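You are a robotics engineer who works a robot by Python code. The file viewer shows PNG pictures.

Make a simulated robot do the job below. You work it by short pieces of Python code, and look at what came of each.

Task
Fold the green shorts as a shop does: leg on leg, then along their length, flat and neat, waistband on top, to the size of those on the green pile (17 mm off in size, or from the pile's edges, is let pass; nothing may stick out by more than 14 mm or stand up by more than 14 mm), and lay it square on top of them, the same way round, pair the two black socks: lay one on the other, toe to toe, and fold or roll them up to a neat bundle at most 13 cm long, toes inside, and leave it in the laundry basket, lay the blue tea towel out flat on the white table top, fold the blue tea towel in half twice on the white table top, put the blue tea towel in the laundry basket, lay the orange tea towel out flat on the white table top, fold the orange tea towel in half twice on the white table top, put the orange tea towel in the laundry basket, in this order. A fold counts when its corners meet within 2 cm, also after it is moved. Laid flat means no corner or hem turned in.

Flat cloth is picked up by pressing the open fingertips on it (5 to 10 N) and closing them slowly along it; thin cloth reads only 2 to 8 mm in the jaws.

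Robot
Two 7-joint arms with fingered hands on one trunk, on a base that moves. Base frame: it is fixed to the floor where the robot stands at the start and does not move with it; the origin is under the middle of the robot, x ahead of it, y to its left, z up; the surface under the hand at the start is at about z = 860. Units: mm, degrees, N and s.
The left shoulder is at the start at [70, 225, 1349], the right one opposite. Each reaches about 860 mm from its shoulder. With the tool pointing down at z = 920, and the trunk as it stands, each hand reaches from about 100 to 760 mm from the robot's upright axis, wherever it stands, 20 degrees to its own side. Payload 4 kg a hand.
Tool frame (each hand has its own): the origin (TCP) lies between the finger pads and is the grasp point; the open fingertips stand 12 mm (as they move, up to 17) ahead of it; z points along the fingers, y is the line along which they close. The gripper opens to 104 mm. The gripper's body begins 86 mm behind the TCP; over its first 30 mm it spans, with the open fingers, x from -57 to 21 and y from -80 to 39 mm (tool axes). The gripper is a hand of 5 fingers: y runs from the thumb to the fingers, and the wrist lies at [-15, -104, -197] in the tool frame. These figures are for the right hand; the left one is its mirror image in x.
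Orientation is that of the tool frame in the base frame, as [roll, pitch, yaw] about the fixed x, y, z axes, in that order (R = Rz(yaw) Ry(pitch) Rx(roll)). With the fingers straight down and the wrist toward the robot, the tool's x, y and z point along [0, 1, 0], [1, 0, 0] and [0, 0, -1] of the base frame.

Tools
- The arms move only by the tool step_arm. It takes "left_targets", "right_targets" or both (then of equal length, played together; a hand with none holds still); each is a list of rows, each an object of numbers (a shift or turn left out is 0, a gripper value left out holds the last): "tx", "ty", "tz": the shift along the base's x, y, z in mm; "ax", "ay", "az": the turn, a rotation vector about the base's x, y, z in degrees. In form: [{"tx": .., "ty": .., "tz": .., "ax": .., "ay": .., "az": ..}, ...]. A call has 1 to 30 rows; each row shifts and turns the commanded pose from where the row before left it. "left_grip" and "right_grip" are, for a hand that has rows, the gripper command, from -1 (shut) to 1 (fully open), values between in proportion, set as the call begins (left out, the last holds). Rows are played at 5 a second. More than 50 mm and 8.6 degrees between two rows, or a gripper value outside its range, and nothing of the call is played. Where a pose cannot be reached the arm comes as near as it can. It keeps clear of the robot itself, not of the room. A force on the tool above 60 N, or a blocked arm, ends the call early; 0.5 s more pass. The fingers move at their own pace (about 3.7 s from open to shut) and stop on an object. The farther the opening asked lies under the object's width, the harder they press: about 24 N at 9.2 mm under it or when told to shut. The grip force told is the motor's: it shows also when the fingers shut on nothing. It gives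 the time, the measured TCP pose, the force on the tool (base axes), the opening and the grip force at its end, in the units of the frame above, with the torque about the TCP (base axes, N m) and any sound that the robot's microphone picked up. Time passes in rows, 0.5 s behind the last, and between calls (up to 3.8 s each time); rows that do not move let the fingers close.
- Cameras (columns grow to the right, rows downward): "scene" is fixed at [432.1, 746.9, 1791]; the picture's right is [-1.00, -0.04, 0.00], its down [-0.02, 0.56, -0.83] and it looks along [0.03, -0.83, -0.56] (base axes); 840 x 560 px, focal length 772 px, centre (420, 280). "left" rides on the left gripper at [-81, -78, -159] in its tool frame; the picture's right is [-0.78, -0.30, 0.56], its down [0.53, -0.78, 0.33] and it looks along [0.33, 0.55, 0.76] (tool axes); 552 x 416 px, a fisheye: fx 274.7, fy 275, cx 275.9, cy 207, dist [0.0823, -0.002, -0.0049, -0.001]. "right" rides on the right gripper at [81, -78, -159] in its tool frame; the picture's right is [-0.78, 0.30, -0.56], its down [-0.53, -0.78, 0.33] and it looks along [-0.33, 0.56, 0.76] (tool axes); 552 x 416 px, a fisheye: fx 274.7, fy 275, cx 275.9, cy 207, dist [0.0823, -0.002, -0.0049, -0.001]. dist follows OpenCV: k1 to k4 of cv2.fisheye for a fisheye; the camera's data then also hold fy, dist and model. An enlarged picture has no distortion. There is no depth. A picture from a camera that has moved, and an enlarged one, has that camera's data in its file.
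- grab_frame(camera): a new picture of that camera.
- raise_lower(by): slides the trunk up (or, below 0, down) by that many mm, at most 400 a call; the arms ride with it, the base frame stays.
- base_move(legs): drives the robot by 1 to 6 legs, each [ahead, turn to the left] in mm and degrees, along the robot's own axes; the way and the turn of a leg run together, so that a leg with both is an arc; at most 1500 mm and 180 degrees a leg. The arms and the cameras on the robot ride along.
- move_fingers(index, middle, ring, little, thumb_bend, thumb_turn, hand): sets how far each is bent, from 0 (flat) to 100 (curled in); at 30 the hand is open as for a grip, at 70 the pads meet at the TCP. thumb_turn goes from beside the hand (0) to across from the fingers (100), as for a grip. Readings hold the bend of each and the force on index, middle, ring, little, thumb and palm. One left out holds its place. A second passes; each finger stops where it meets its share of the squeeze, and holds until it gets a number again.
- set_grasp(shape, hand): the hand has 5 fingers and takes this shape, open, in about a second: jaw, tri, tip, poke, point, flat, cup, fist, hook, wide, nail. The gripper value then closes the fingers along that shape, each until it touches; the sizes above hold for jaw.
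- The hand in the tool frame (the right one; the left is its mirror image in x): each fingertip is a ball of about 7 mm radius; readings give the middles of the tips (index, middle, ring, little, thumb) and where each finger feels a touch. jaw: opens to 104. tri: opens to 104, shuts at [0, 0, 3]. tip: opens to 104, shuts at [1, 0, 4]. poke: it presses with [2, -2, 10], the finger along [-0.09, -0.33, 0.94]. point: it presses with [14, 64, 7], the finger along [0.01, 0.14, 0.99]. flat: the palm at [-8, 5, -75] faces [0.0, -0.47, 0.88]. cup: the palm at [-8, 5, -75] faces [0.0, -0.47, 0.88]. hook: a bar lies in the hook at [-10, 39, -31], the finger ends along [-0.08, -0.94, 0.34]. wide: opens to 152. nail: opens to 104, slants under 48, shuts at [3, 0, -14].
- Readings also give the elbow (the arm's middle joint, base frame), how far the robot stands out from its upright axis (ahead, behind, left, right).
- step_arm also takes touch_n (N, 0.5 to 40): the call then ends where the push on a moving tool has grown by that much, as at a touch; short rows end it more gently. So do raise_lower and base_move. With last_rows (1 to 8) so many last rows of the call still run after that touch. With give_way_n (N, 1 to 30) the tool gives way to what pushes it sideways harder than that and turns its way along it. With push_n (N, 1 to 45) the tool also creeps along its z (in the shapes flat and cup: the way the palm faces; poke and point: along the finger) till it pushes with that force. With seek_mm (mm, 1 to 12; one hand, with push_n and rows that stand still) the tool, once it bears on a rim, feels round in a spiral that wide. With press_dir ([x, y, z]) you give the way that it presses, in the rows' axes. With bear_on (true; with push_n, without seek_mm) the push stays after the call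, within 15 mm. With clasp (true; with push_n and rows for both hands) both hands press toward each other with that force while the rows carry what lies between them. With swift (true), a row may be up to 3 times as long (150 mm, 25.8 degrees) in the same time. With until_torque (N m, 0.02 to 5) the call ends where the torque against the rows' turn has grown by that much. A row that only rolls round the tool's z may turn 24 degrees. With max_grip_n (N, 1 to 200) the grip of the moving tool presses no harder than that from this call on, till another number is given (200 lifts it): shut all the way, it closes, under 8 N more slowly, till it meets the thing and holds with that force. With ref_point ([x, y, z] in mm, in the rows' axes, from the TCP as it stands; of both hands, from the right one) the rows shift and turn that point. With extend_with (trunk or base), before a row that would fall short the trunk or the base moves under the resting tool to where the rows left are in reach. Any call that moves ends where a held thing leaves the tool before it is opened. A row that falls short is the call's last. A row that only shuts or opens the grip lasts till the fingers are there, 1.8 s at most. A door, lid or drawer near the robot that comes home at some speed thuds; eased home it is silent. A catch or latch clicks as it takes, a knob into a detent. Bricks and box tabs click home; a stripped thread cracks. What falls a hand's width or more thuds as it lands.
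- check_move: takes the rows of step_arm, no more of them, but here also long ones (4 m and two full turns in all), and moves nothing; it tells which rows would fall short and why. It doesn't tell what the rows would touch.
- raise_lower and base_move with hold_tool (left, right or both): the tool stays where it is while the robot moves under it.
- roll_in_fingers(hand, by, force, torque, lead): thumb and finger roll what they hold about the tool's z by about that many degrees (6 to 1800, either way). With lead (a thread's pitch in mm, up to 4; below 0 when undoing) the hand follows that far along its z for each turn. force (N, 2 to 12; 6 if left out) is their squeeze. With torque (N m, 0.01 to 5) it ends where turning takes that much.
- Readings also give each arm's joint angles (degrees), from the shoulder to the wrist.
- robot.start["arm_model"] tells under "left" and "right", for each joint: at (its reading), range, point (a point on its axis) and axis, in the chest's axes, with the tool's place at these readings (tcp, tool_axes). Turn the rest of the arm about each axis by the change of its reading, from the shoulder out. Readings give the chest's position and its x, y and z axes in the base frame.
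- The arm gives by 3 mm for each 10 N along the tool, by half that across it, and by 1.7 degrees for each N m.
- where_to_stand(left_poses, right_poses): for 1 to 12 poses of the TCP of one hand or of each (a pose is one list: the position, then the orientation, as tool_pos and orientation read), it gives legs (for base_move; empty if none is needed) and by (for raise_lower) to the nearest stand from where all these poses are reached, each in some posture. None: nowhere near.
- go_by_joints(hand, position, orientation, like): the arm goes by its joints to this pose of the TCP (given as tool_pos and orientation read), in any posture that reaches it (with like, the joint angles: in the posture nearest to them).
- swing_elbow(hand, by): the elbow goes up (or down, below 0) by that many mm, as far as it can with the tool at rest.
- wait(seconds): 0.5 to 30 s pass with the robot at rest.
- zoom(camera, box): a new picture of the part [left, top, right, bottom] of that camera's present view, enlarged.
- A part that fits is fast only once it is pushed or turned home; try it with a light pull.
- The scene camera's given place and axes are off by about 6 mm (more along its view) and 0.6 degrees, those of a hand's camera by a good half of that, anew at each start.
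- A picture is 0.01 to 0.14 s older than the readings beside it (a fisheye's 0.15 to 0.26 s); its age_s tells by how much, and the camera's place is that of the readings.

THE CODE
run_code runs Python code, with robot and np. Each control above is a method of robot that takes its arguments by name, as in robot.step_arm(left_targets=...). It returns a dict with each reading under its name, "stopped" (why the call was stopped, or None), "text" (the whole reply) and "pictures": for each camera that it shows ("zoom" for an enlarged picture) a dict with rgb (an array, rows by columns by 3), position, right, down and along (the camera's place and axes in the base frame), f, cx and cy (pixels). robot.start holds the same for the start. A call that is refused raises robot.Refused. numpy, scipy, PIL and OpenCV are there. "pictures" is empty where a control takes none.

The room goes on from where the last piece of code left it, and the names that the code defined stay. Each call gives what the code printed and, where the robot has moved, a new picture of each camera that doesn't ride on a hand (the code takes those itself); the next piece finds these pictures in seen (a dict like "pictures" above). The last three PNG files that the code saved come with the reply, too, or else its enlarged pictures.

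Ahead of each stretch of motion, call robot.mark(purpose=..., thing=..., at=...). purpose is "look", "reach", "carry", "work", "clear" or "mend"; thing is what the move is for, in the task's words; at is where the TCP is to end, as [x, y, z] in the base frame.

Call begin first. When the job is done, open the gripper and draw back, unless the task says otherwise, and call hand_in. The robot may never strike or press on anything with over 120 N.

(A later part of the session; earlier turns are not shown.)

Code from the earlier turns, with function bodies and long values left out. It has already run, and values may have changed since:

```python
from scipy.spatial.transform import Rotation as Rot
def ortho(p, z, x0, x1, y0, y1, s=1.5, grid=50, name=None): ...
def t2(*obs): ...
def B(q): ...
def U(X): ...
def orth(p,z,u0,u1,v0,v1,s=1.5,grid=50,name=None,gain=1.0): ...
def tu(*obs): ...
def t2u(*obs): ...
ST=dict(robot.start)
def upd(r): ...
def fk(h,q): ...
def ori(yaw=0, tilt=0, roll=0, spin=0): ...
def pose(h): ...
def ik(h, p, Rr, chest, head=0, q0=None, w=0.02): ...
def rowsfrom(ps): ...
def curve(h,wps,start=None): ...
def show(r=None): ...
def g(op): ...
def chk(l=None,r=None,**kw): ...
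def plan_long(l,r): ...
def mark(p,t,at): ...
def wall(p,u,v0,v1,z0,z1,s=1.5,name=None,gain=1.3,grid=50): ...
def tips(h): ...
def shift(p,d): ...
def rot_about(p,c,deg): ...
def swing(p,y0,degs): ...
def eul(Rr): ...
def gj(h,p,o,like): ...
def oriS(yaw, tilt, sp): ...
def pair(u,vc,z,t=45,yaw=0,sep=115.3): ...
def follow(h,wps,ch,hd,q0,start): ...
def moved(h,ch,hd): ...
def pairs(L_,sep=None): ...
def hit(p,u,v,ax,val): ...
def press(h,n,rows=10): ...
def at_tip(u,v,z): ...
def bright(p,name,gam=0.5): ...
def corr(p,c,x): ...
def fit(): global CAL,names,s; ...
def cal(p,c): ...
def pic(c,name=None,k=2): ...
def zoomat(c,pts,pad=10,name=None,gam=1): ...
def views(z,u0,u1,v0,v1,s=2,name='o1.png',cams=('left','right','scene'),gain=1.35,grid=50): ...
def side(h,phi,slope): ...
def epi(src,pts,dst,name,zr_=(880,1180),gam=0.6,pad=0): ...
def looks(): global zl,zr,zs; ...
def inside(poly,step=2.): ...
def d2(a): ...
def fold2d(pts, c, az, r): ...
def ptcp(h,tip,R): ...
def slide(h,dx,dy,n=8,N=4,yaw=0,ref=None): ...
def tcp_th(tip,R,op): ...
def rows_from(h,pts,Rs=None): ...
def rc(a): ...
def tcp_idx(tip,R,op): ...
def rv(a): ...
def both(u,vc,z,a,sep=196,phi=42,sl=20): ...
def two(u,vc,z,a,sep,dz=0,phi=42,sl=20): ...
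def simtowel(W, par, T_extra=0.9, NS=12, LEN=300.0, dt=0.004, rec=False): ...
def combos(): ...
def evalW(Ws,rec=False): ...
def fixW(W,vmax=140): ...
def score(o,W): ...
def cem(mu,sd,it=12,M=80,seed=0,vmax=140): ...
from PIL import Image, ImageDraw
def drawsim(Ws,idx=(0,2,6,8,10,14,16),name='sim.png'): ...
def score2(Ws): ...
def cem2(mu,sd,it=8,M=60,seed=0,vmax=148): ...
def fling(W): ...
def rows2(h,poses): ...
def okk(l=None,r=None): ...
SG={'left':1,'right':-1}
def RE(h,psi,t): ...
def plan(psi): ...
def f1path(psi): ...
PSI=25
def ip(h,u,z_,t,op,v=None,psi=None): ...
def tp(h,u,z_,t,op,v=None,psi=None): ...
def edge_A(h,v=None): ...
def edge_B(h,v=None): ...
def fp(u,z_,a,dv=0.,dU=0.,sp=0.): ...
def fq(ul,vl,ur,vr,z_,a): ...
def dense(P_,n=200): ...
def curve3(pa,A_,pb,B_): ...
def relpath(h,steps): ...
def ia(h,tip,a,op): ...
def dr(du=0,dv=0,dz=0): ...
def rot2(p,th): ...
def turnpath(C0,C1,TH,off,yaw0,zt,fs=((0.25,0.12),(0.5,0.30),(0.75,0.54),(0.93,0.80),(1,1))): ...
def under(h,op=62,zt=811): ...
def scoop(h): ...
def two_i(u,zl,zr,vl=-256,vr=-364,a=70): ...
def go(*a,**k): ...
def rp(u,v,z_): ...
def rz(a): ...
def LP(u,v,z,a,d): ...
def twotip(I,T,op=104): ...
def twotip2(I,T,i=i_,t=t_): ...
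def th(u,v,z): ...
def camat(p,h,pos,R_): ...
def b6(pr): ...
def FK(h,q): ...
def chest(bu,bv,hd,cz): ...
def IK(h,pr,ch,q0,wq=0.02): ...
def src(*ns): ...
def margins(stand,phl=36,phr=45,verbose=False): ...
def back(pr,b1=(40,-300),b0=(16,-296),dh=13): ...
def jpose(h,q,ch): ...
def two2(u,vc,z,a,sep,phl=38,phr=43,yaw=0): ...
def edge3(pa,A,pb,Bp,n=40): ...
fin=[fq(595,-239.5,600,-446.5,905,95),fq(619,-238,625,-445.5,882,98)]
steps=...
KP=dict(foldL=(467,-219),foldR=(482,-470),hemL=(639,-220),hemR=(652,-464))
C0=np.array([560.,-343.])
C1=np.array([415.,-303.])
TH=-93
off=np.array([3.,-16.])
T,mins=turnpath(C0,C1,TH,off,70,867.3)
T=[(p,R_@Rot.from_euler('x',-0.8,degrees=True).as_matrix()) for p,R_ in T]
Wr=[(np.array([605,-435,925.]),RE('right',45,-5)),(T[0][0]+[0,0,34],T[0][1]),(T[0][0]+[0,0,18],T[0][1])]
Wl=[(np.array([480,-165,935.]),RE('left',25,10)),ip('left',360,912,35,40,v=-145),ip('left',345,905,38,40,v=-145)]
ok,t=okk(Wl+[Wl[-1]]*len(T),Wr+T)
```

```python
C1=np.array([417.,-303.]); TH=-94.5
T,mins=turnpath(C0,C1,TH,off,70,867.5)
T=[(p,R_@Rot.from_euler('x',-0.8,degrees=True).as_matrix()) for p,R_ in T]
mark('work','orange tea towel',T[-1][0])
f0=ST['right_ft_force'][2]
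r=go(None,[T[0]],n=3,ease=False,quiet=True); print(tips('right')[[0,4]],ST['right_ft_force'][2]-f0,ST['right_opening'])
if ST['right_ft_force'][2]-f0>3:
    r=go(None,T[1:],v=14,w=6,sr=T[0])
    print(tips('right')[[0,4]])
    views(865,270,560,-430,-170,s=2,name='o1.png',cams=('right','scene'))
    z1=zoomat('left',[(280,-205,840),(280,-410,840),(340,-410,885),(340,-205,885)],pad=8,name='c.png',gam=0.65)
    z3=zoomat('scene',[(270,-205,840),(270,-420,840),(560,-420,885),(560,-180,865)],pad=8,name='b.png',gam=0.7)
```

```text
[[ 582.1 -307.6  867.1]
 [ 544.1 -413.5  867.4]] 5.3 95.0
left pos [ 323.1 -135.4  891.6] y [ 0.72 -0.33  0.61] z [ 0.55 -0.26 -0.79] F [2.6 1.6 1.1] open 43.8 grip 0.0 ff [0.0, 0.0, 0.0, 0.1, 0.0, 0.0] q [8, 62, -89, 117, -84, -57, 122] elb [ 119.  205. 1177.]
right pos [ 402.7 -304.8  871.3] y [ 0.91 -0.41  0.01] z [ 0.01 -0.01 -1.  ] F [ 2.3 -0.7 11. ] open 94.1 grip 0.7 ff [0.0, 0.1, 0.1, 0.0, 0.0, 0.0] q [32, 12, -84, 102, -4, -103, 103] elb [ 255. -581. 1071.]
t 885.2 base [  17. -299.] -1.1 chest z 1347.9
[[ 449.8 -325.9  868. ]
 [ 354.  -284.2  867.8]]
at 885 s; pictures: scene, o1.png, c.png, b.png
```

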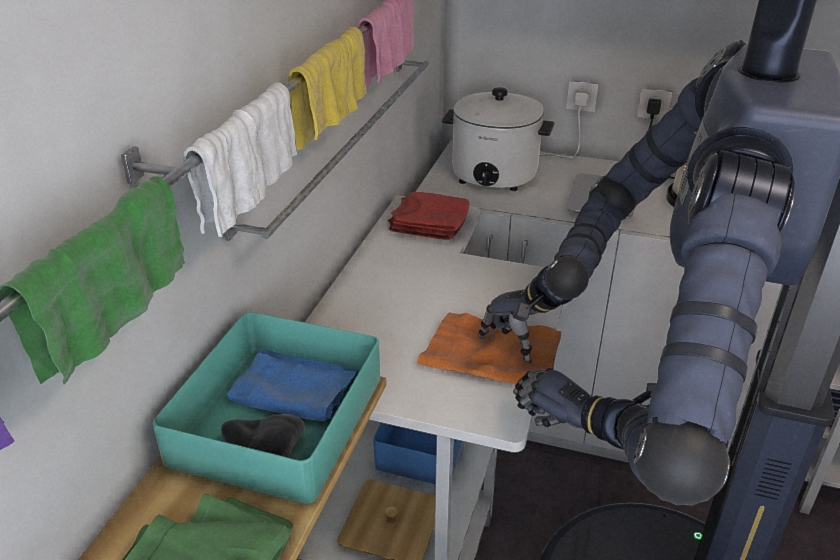

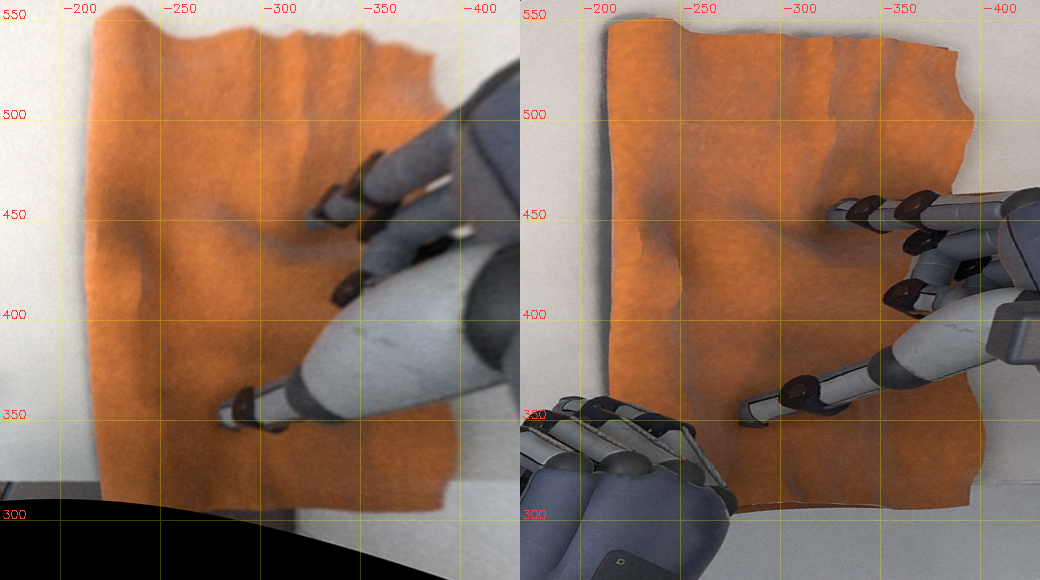

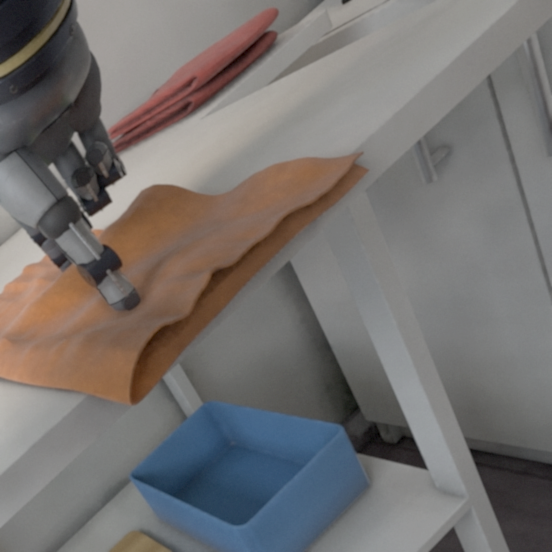

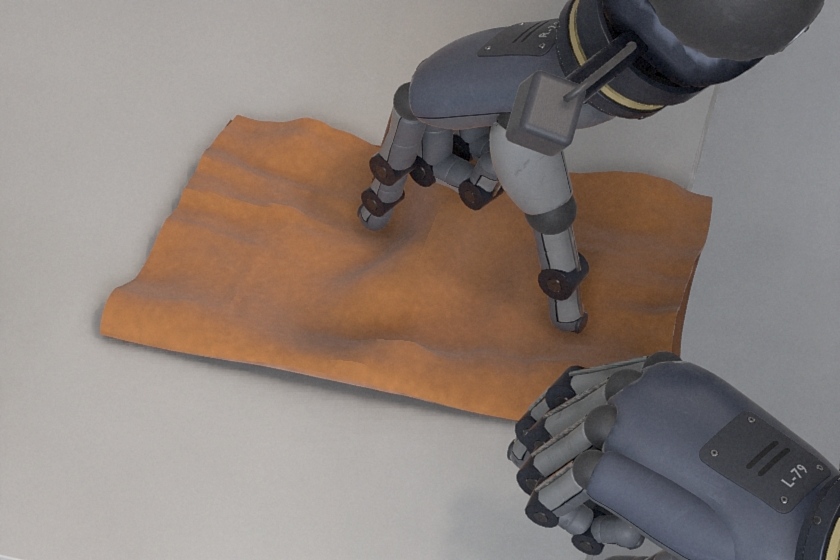

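```python
print('hem top',tu((z1,363,152),(z3,712,197)),'hem bottom',[hit(z1,367,170,1,v) for v in (-385,-392)],'fold',[hit(z1,133,404,1,v) for v in (-218,-224)])
T2=(T[-1][0]+[-10,0,0.5],T[-1][1])
r=go(None,[T2],n=3,ease=False,sr=T[-1],quiet=True); print(tips('right')[[0,4]])
z1=zoomat('left',[(280,-205,840),(280,-410,840),(340,-410,885),(340,-205,885)],pad=8,name='c.png',gam=0.65)
z3=zoomat('scene',[(270,-205,840),(270,-420,840),(560,-420,885),(560,-180,865)],pad=8,name='b.png',gam=0.7)
views(865,270,560,-430,-170,s=2,name='o1.png',cams=('right','scene'))
```

```text
hem top (array([ 308.3, -397.7,  861.1]), [1.4, 1.4]) hem bottom [array([ 302., -385.,  856.]), array([ 307., -392.,  853.])] fold [array([ 285., -218.,  863.]), array([ 296., -224.,  855.])]
[[ 439.9 -325.4  868.2]
 [ 344.2 -281.9  868.2]]
at 886 s; pictures: scene, c.png, b.png, o1.png
```

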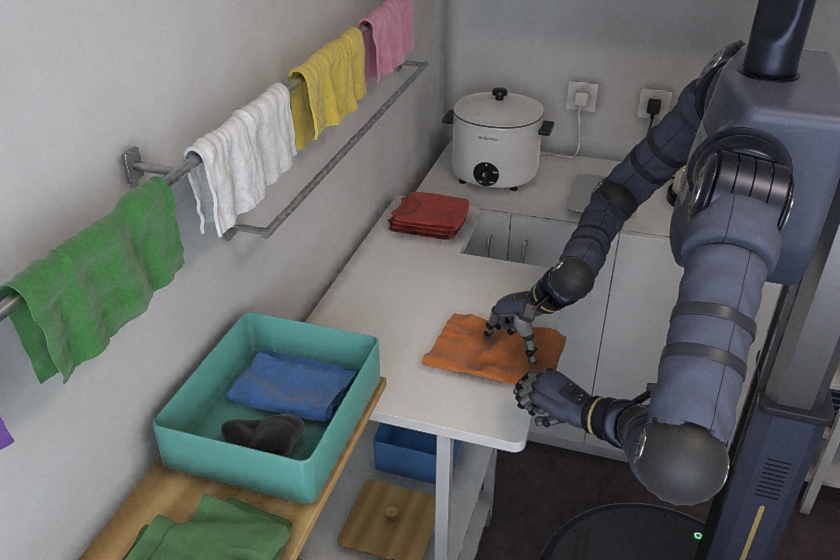

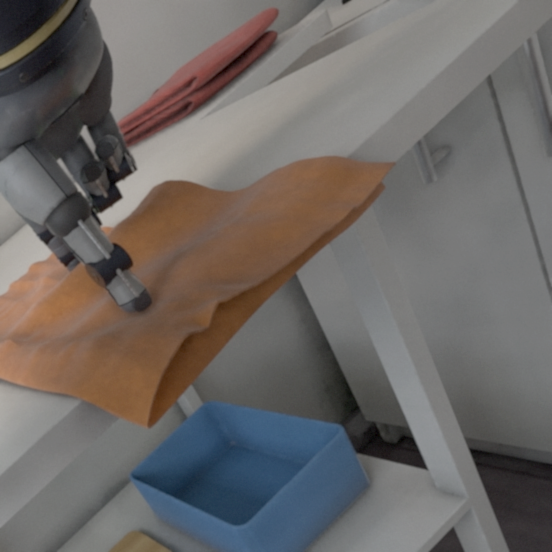

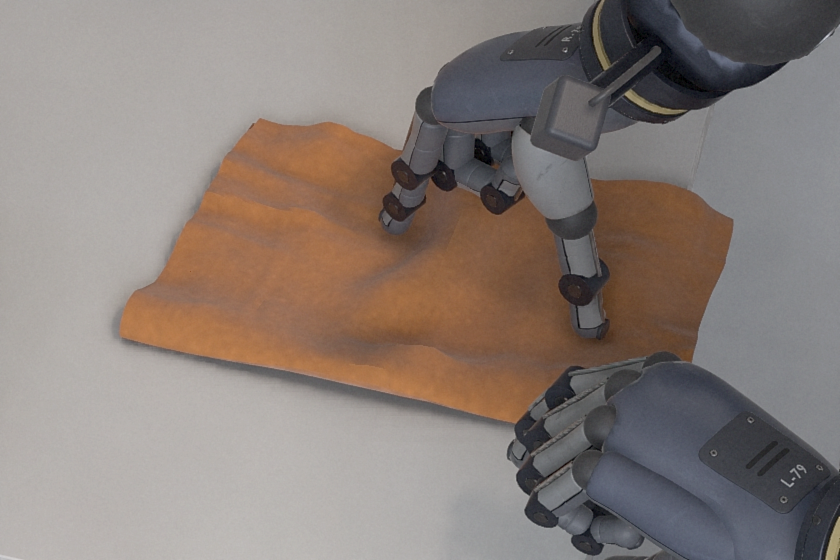

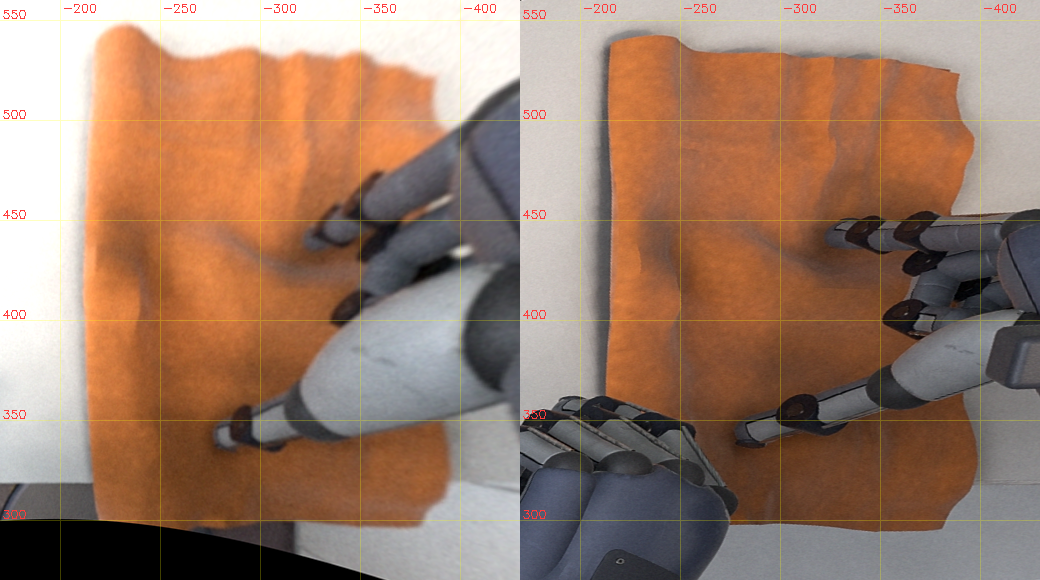

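```python
print('hem top',tu((z1,396,163),(z3,733,220)),'hem bottom',[hit(z1,385,186,1,v) for v in (-385,-392)],'fold',[hit(z1,148,428,1,v) for v in (-218,-222)])
VV={'left':-239,'right':-373}
def under2(h,op=50,zt=821):
    s=SG[h]; v=VV[h]
    return [tp(h,268,852,42,op,v=v+s*22),tp(h,276,zt+4,57,op,v=v+s*14),tp(h,291,zt-1,63,op,v=v+s*7),tp(h,306.5,zt,65,op,v=v+s*2)]
Wr=[(T2[0]+[0,0,24],T2[1]),(np.array([335,-365,905.]),RE('right',10,20))]+under2('right')
Wl=[pose('left'),ip('left',345,908,38,50,v=-195)]+under2('left')
Bq={h:[tp(h,306.5,858.5,62,0,v=VV[h]+SG[h]*1)] for h in SG}
ok,t=okk(Wl+Bq['left'],Wr+Bq['right']); print(ok,t[:400] if not ok else '')
if ok:
    mark('reach','orange tea towel',Bq['right'][0][0])
    r=go(None,[Wr[0]],n=2,ease=False,quiet=True)
    _,pp=plan(Wl[1:],Wr[1:],v=20,w=6.5)
    for h in SG: print(h,[(np.round(p+R_@[0,32,4]).astype(int)[[0,2]].tolist(),np.round(p+R_@[0,-33,2]).astype(int)[[0,2]].tolist()) for p,R_ in pp[h]])
    z1=zoomat('left',[(280,-205,840),(280,-410,840),(340,-410,885),(340,-205,885)],pad=8,name='c.png',gam=0.65)
    z3=zoomat('scene',[(270,-205,840),(270,-420,840),(560,-420,885),(560,-180,865)],pad=8,name='b.png',gam=0.7)
```

```text
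hem top (array([ 297. , -394.4,  852.7]), [1.3, 1.3]) hem bottom [array([ 298., -385.,  846.]), array([ 303., -392.,  843.])] fold [array([ 286., -218.,  849.]), array([ 293., -222.,  843.])]
True 
left [([349, 908], [301, 870]), ([349, 908], [301, 870]), ([348, 908], [301, 870]), ([348, 908], [300, 870]), ([348, 908], [300, 870]), ([347, 908], [299, 870]), ([346, 908], [299, 870]), ([345, 908], [298, 870]), ([339, 907], [293, 868]), ([329, 904], [283, 864]), ([319, 900], [273, 859]), ([313, 895], [268, 853]), ([311, 889], [270, 843]), ([310, 881], [273, 830]), ([312, 877], [280, 822]), ([325, 877], [297, 820]), ([333, 879], [306, 821])]
right [([418, 885], [359, 886]), ([416, 889], [355, 888]), ([410, 896], [348, 892]), ([402, 901], [339, 894]), ([394, 906], [330, 895]), ([385, 909], [322, 894]), ([375, 911], [313, 893]), ([365, 912], [304, 892]), ([351, 912], [294, 886]), ([336, 908], [281, 876]), ([322, 901], [271, 865]), ([313, 895], [267, 854]), ([311, 888], [270, 842]), ([310, 881], [273, 830]), ([312, 877], [280, 822]), ([325, 877], [297, 820]), ([333, 879], [306, 821])]
at 887 s; pictures: scene, c.png, b.png
```

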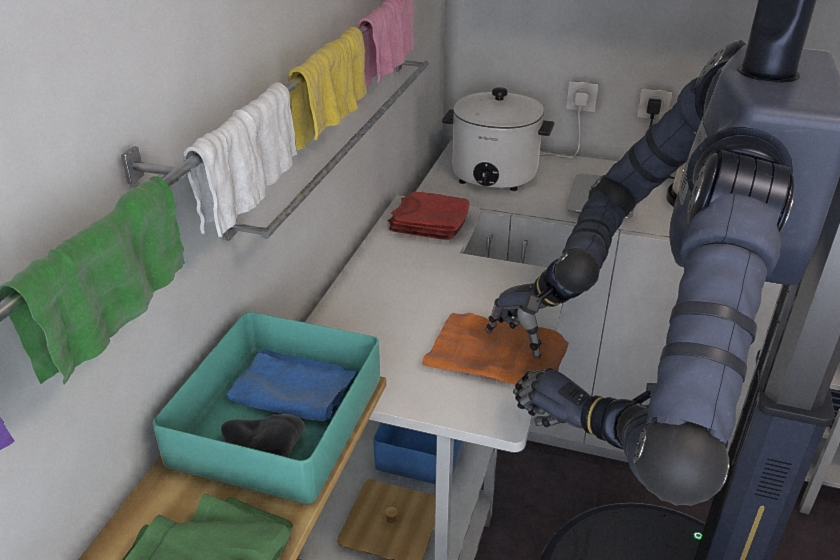

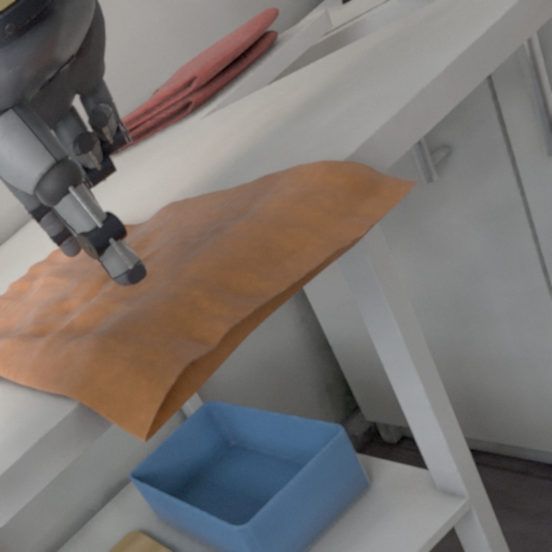

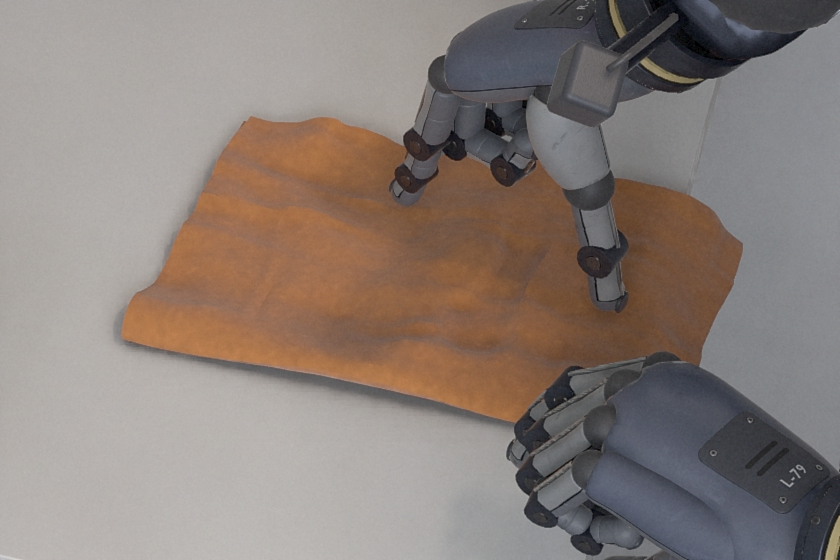

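```python
ht,e=tu((z1,416,183),(z3,743,244)); print('hem top',ht,e,'fold',[hit(z1,145,441,1,v) for v in (-218,-222)],[hit(z1,360,238,1,v) for v in (-350,-365)])
Wr=[(np.array([335,-365,905.]),RE('right',10,20))]+under2('right',56,815)
Wl=[ip('left',345,908,38,56,v=-195)]+under2('left',56,815)
ok,t=okk(Wl+Bq['left'],Wr+Bq['right']); print(ok,t[:400] if not ok else '')
if ok and ht[2]>836:
    r=go(Wl,Wr,lg=g(56),rg=g(56),v=20,w=6.5)
    print(tips('left')[[0,4]],tips('right')[[0,4]])
    z1=zoomat('left',[(285,-210,810),(285,-405,810),(320,-210,890),(320,-405,890)],pad=8,name='c.png',gam=0.6)
    z2=zoomat('right',[(285,-210,810),(285,-405,810),(320,-210,890),(320,-405,890)],pad=8,name='d.png',gam=0.6)
    z3=zoomat('scene',[(270,-205,810),(270,-420,840),(560,-420,885),(560,-180,865)],pad=8,name='b.png',gam=0.7)
```

```text
hem top [ 290.7 -390.2  843.1] [1.5, 1.5] fold [array([ 294., -218.,  839.]), array([ 302., -222.,  832.])] [array([ 290., -350.,  842.]), array([ 301., -365.,  833.])]
True 
left pos [ 318.9 -243.   848. ] y [ 0.38 -0.17  0.91] z [ 0.82 -0.38 -0.42] F [1.8 2.5 2.1] open 54.2 grip 0.1 ff [0.0, 0.0, 0.0, 0.0, 0.0, 0.0] q [5, 32, -92, 80, -112, -80, 138] elb [ 118.   80. 1058.]
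right pos [ 319.2 -369.3  848.5] y [0.38 0.17 0.91] z [ 0.82  0.38 -0.42] F [-1.2  2.8  4. ] open 56.0 grip 0.1 ff [0.0, 0.1, 0.1, 0.1, 0.0, 0.0] q [23, 29, -120, 80, -94, -94, 135] elb [ 186. -673. 1070.]
t 891.1 base [  17. -299.] -1.1 chest z 1347.7
[[ 334.9 -250.9  878.5]
 [ 308.  -238.   814.2]] [[ 336.5 -361.5  877.6]
 [ 308.3 -374.1  814.1]]
at 891 s; pictures: scene, c.png, d.png, b.png
```

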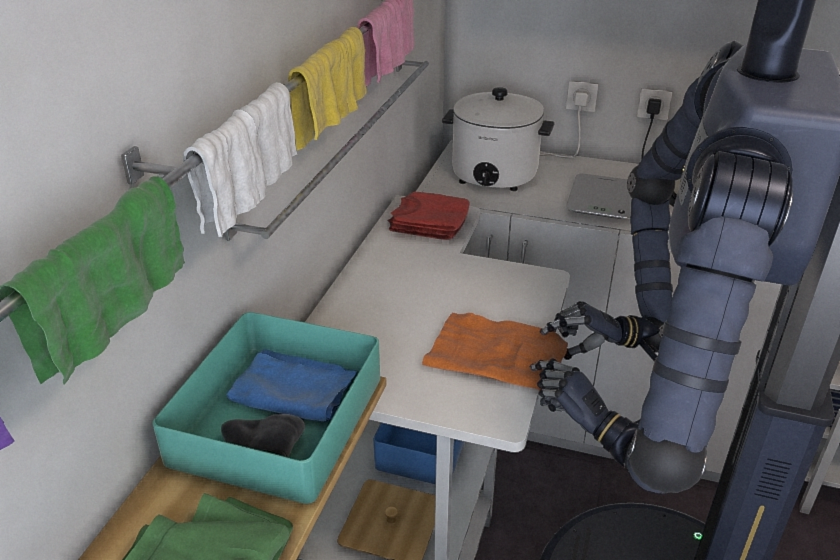

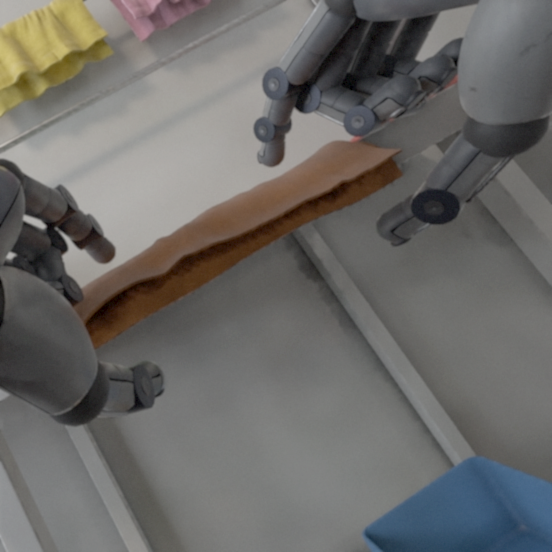

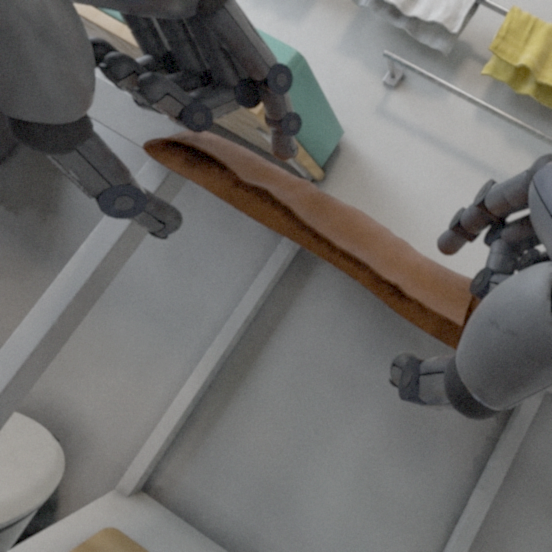

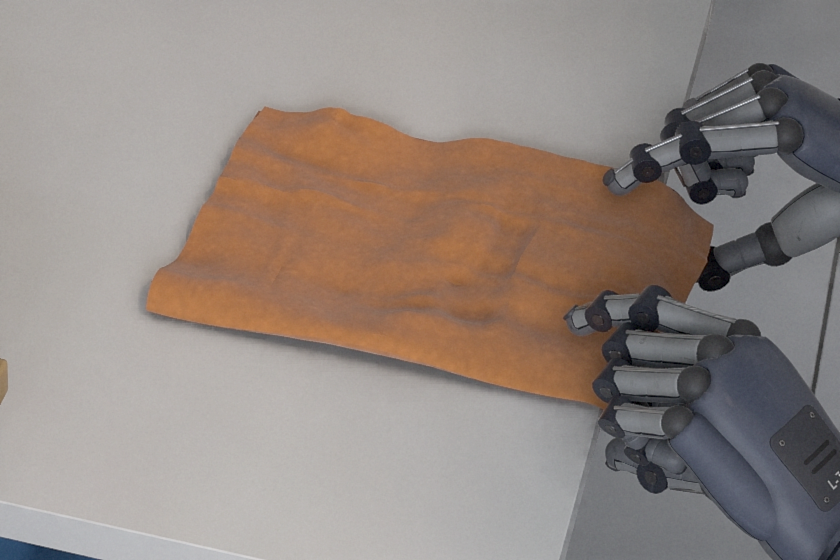

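```python
print('top',tu((z1,402,150),(z3,713,226)))
zz1=zoomat('left',[(285,-355,820),(285,-405,820),(320,-355,870),(320,-405,870)],pad=4,name='c.png',gam=0.5)
zz2=zoomat('right',[(285,-355,820),(285,-405,820),(320,-355,870),(320,-405,870)],pad=4,name='d.png',gam=0.5)
zz3=zoomat('right',[(285,-210,820),(285,-260,820),(320,-210,870),(320,-260,870)],pad=4,name='b.png',gam=0.5)
print('bottom corner',[hit(z1,404,175,1,v) for v in (-386,-390,-394)])
print('fold end',[hit(z2,143,147,1,v) for v in (-216,-220,-224)])
print('bottom edge',edge3(z1,[(100,347),(150,317),(340,208)],z2,[(143,147),(185,178),(300,245),(400,315),(455,348)]))
```

```text
top (array([ 291.9, -388.6,  843.4]), [0.8, 0.8])
bottom corner [array([ 298., -386.,  833.]), array([ 302., -390.,  833.]), array([ 307., -394.,  832.])]
fold end [array([ 298., -216.,  840.]), array([ 294., -220.,  841.]), array([ 290., -224.,  841.])]
bottom edge [([432.7, -217.5, 832.0], [0.0, 0.0]), ([423.6, -261.0, 832.6], [0.1, 0.1]), ([312.2, -361.0, 834.2], [0.0, 0.0])]
at 891 s; pictures: c.png, d.png, b.png
```

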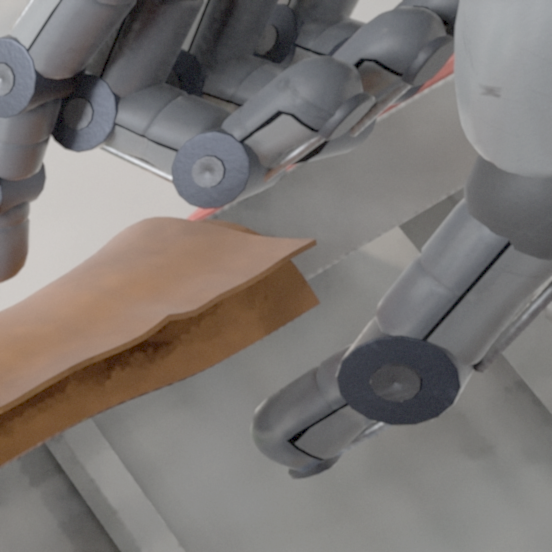

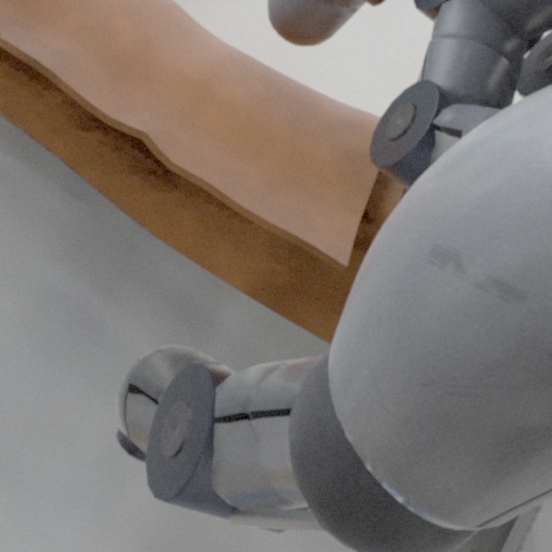

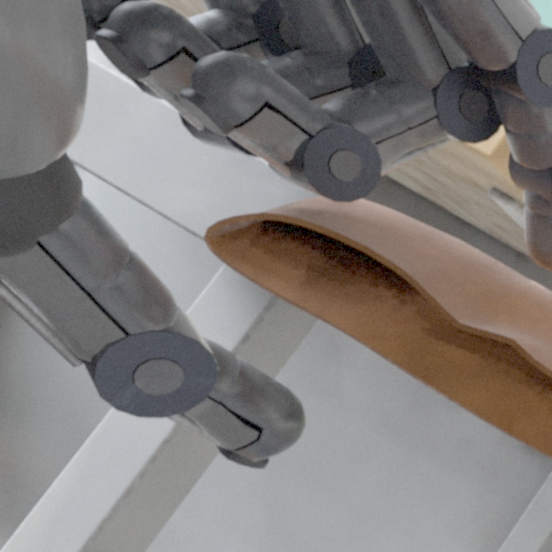

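```python
seq=[(308.5,821,43,65),(307.5,826,38,65),(305.5,832,32,65),(303.5,837,27,64.5),(302,842,21,64),(301,847,15,63.5),(301,852,10,63),(302,856,4,62.5),(303,858.5,0,62)]
Pq={h:[tp(h,u,z,t,op,v=VV[h]+SG[h]*1.5) for u,z,op,t in seq] for h in SG}
r=upd(robot.step_arm(left_targets=rows2('left',Pq['left'])+[dr()]*3,right_targets=rows2('right',Pq['right'])+[dr()]*3,left_grip=-1,right_grip=-1,max_grip_n=15)); show(r)
print(tips('left')[[0,4]],tips('right')[[0,4]])
zz1=zoomat('left',[(275,-350,845),(275,-405,845),(320,-350,885),(320,-405,885)],pad=4,name='c.png',gam=0.5)
zz3=zoomat('right',[(275,-210,845),(275,-262,845),(320,-210,885),(320,-262,885)],pad=4,name='d.png',gam=0.5)
views(865,260,560,-430,-170,s=2,name='b.png',cams=('scene',))
```

```text
left pos [ 304.3 -237.9  866.1] y [ 0.42 -0.2   0.88] z [ 0.8  -0.37 -0.47] F [ 2.3  1.8 -0.6] open 0.0 grip 15.2 ff [0.1, 0.0, 0.0, 0.1, 0.0, 0.0] q [3, 36, -92, 89, -109, -77, 132] elb [ 110.  103. 1071.]
right pos [ 304.3 -374.4  865.6] y [0.42 0.2  0.89] z [ 0.8   0.37 -0.46] F [-0.6  3.6  3. ] open 0.0 grip 14.6 ff [0.0, 0.1, 0.0, 0.0, 0.0, 0.0] q [23, 33, -121, 89, -94, -92, 130] elb [ 184. -693. 1081.]
t 893.9 base [  17. -299.] -1.1 chest z 1347.7
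[[ 310.5 -242.   869.2]
 [ 303.7 -237.7  857.1]] [[ 309.5 -371.5  868.3]
 [ 304.3 -375.4  855.7]]
at 894 s; pictures: scene, c.png, d.png, b.png
```

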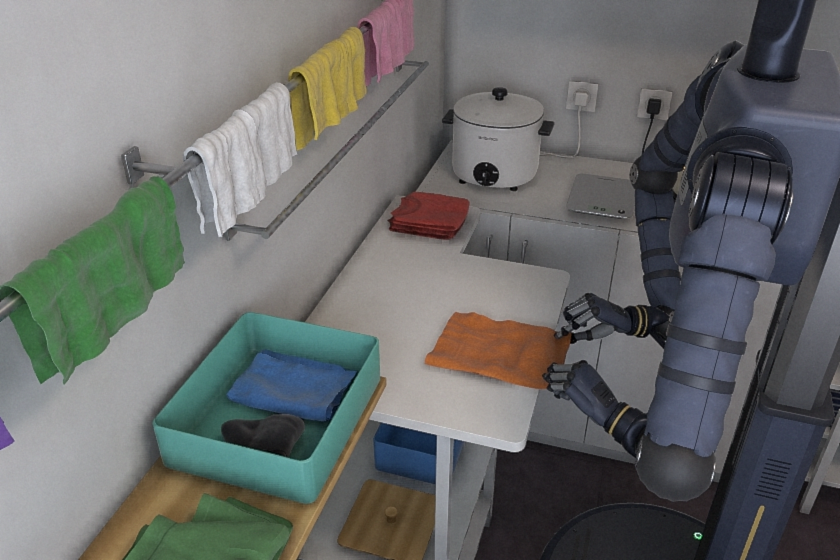

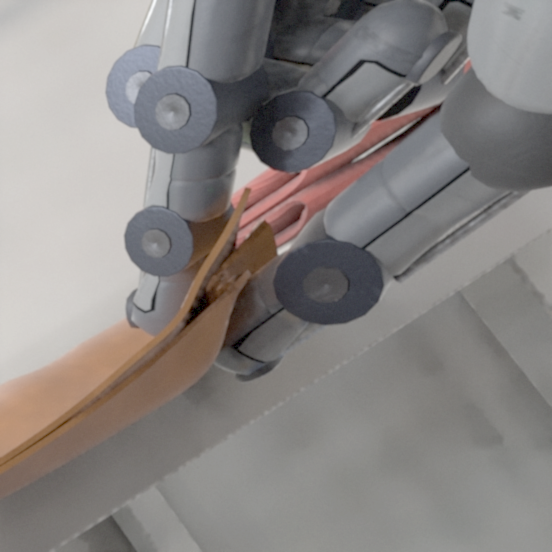

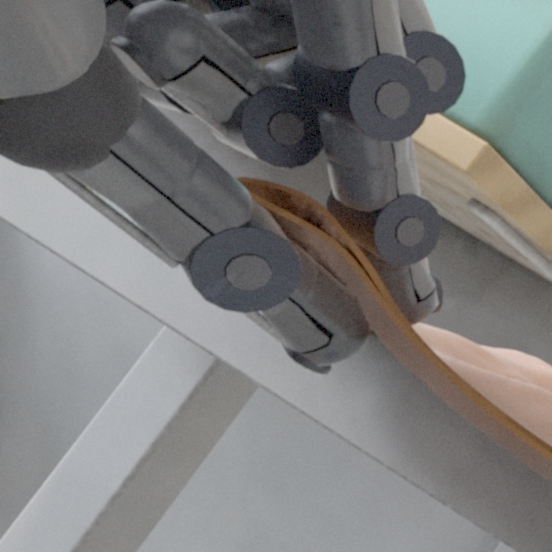

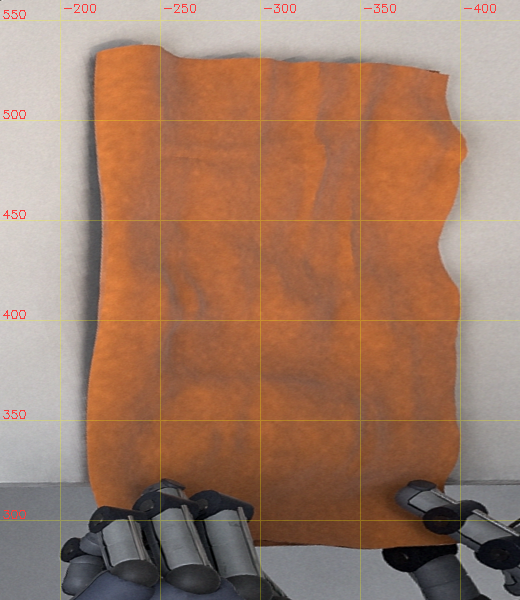

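```python
zr=cal(robot.zoom(camera='right',box=[222,200,352,330])['pictures']['zoom'],'right'); bright(zr,'c.png',0.55)
zl=cal(robot.zoom(camera='left',box=[200,200,330,330])['pictures']['zoom'],'left'); bright(zl,'d.png',0.55)
z3=zoomat('scene',[(275,-340,850),(275,-410,850),(340,-410,890),(340,-340,890)],pad=4,name='b.png',gam=0.6)
for n,uv in dict(top=(247,188),bottom=(266,222),kink=(248,272)).items(): print(n,[hit(zz1,*uv,1,v).tolist() for v in (-376,-384,-392)])
print('fold end',[hit(zz3,240,180,1,v).tolist() for v in (-218,-222,-226)])
```

```text
top [[280.0, -376.0, 878.0], [290.0, -384.0, 878.0], [300.0, -392.0, 879.0]]
bottom [[282.0, -376.0, 871.0], [292.0, -384.0, 871.0], [301.0, -392.0, 871.0]]
kink [[293.0, -376.0, 865.0], [303.0, -384.0, 864.0], [314.0, -392.0, 864.0]]
fold end [[291.0, -218.0, 873.0], [286.0, -222.0, 873.0], [282.0, -226.0, 873.0]]
at 894 s; pictures: c.png, d.png, b.png
```

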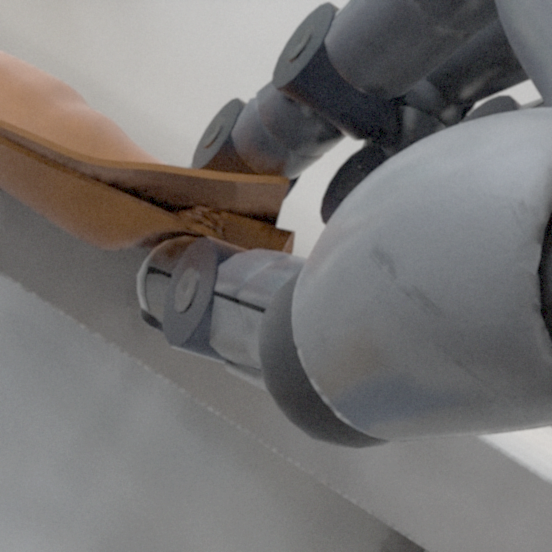

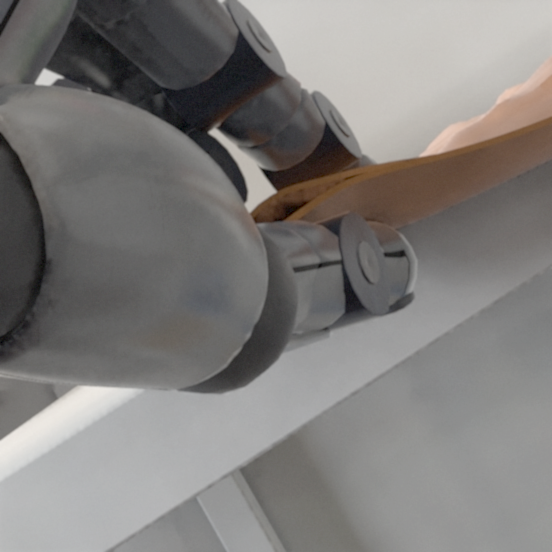

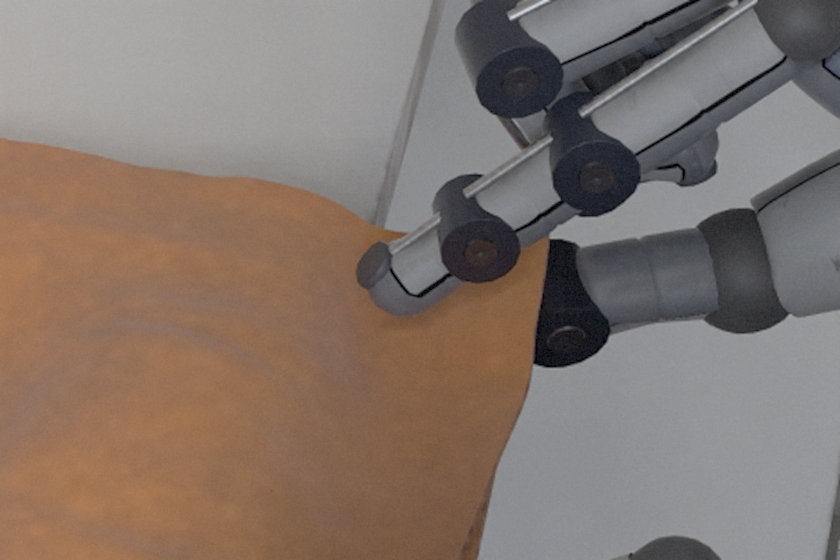

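```python
print('top',tu((zz1,247,188),(zr,289,179)),'bottom',tu((zz1,266,222),(zr,293,232)))
z4=zoomat('scene',[(500,-205,860),(550,-205,875),(500,-405,860),(550,-405,875)],pad=3,name='b.png',gam=0.7)
im=orth(z4,864,490,560,-410,-200,5,gain=1.3,grid=10); Image.fromarray(im).save('o1.png')
```

```text
top (array([ 287.4, -381.8,  878.9]), [0.8, 0.8]) bottom (array([ 295.1, -386.9,  871.9]), [1.1, 1.1])
at 894 s; pictures: b.png, o1.png
```

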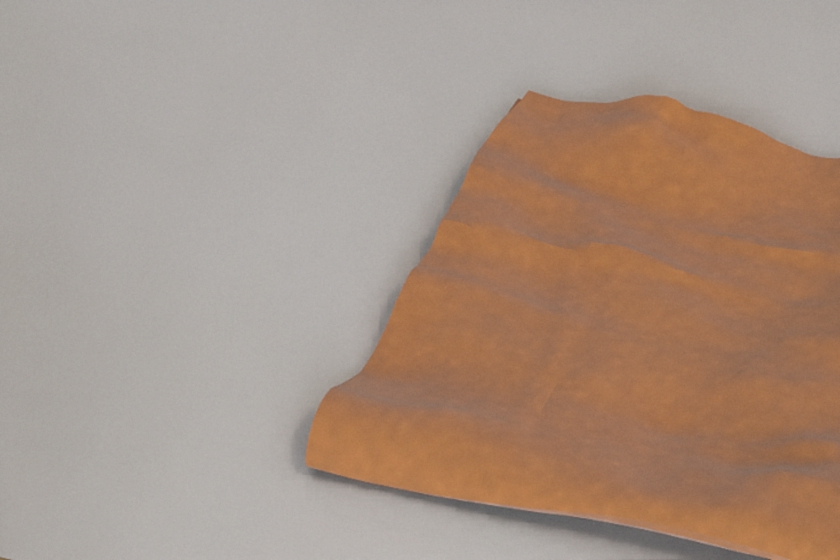

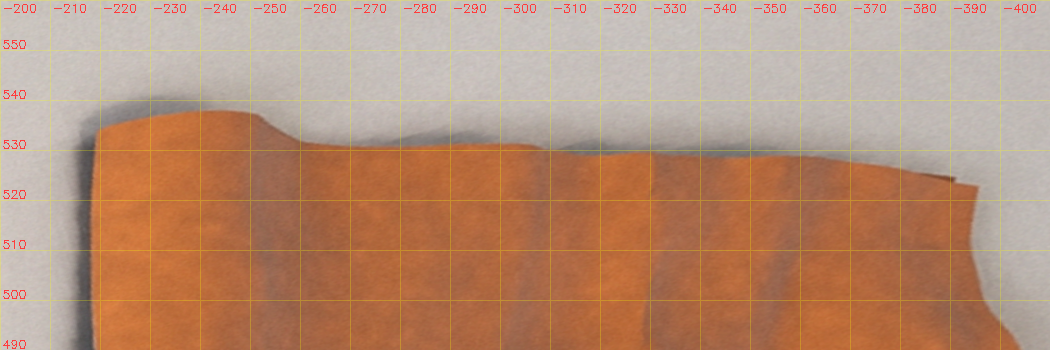

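```python
RG={h:RE(h,PSI,62) for h in SG}
wp=[fq(315,-238,315,-374.5,881,6),fq(356,-237.5,355,-375,923,30),fq(397,-237,394,-375.5,958,58),fq(424,-236.5,419,-376,952,71),fq(466,-236,458,-376.5,924,88),fq(496,-236,486,-377,910,96)]
fin=[fq(527,-236,515,-377,891,103)]
Wl=[w_[0] for w_ in wp]; Wr=[w_[1] for w_ in wp]
ok,t=okk(Wl+[fin[0][0]],Wr+[fin[0][1]]); print(ok,t[:300] if not ok else '')
if ok:
    mark('work','orange tea towel',(515,-377,891))
    r=go(Wl,Wr,v=18,w=6)
    views(866,370,570,-420,-190,s=2.5,name='o1.png')
    z2=zoomat('left',[(390,-400,860),(550,-400,860),(500,-400,950),(400,-340,860)],pad=10,name='c.png',gam=0.6)
    z1=zoomat('right',[(390,-210,860),(560,-210,860),(500,-210,950),(400,-270,860)],pad=10,name='d.png',gam=0.6)
```

```text
True 
left pos [ 496.8 -236.2  910.1] y [ 0.83 -0.19 -0.52] z [-0.55 -0.37 -0.75] F [-0.6 -1.5  0.8] open 0.0 grip 15.2 ff [0.1, 0.0, 0.1, 0.0, 0.1, 0.1] q [56, 36, -83, 87, 77, -53, 51] elb [ 325.   99. 1195.]
right pos [ 486.2 -376.6  910.5] y [ 0.83  0.2  -0.52] z [-0.55  0.37 -0.74] F [0.7 3.2 0.3] open 0.0 grip 15.0 ff [0.0, 0.1, 0.0, 0.0, 0.0, 0.0] q [80, 32, -120, 87, 99, -33, 49] elb [ 362. -691. 1287.]
t 898.1 base [  17. -299.] -1.1 chest z 1348.9
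at 898 s; pictures: scene, o1.png, c.png, d.png
```

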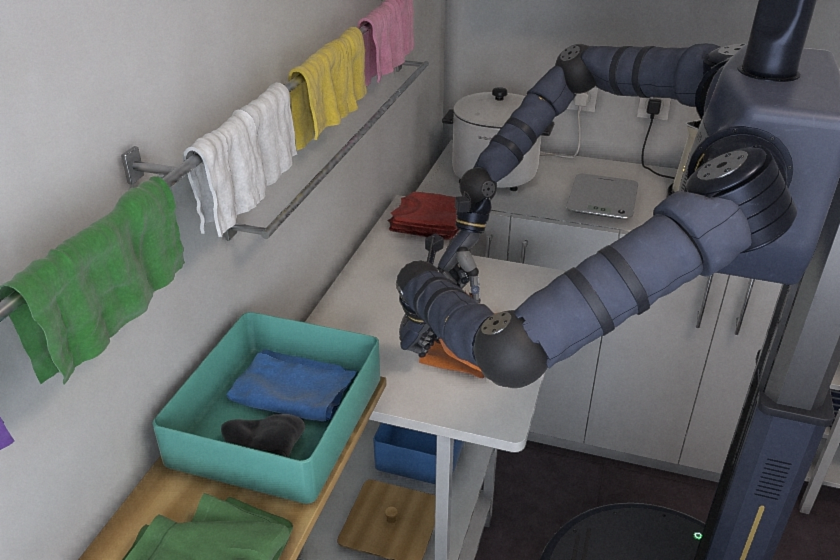

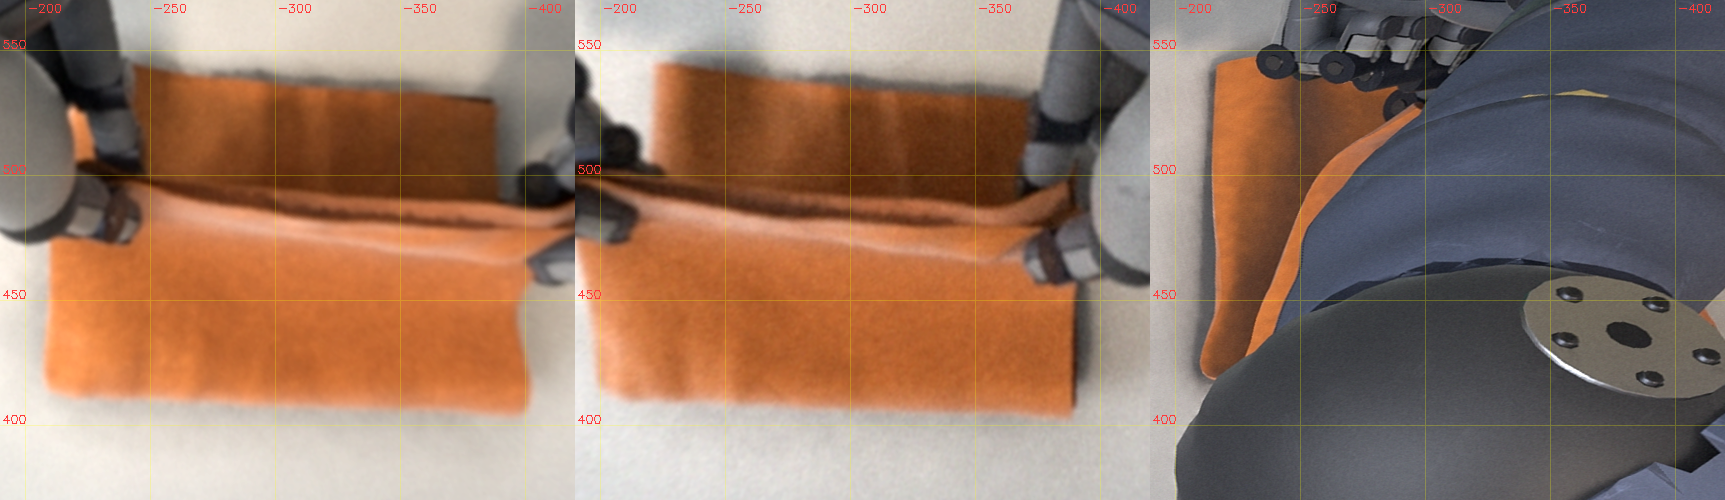

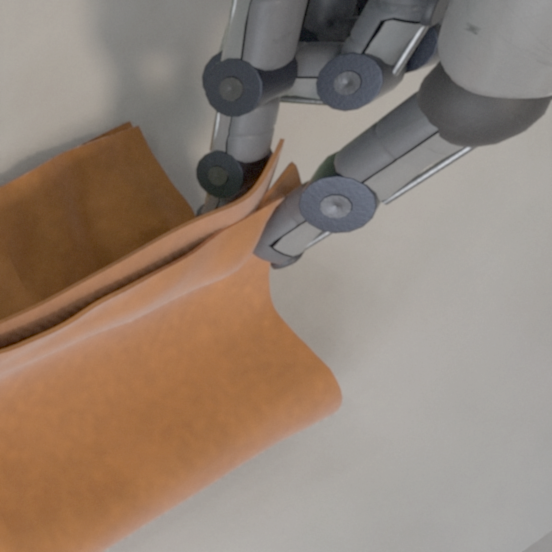

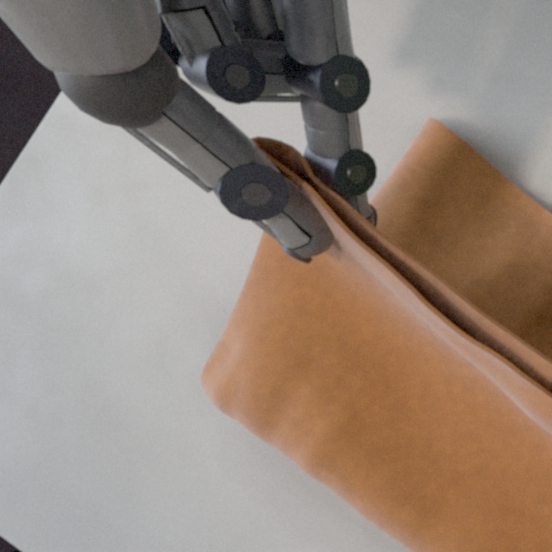

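```python
wp=[fq(470,-236.5,459,-376.5,940,84),fq(466,-237,453,-376.5,968,76),fq(490,-237.5,476,-376.5,958,83),fq(515,-238,501,-376.5,930,93),fq(527,-238,513,-376.5,906,100)]
Wl=[w_[0] for w_ in wp]; Wr=[w_[1] for w_ in wp]
ok,t=okk(Wl,Wr); print(ok,t[:300] if not ok else '')
if ok:
    mark('mend','orange tea towel',(515,-377,891))
    r=go(Wl[:3],Wr[:3],v=16,w=6,quiet=True)
    views(866,370,590,-420,-190,s=2.5,name='b.png')
    z2=zoomat('left',[(390,-400,860),(560,-400,860),(480,-400,980),(400,-340,860)],pad=10,name='c.png',gam=0.6)
```

```text
True
at 900 s; pictures: scene, b.png, c.png
```

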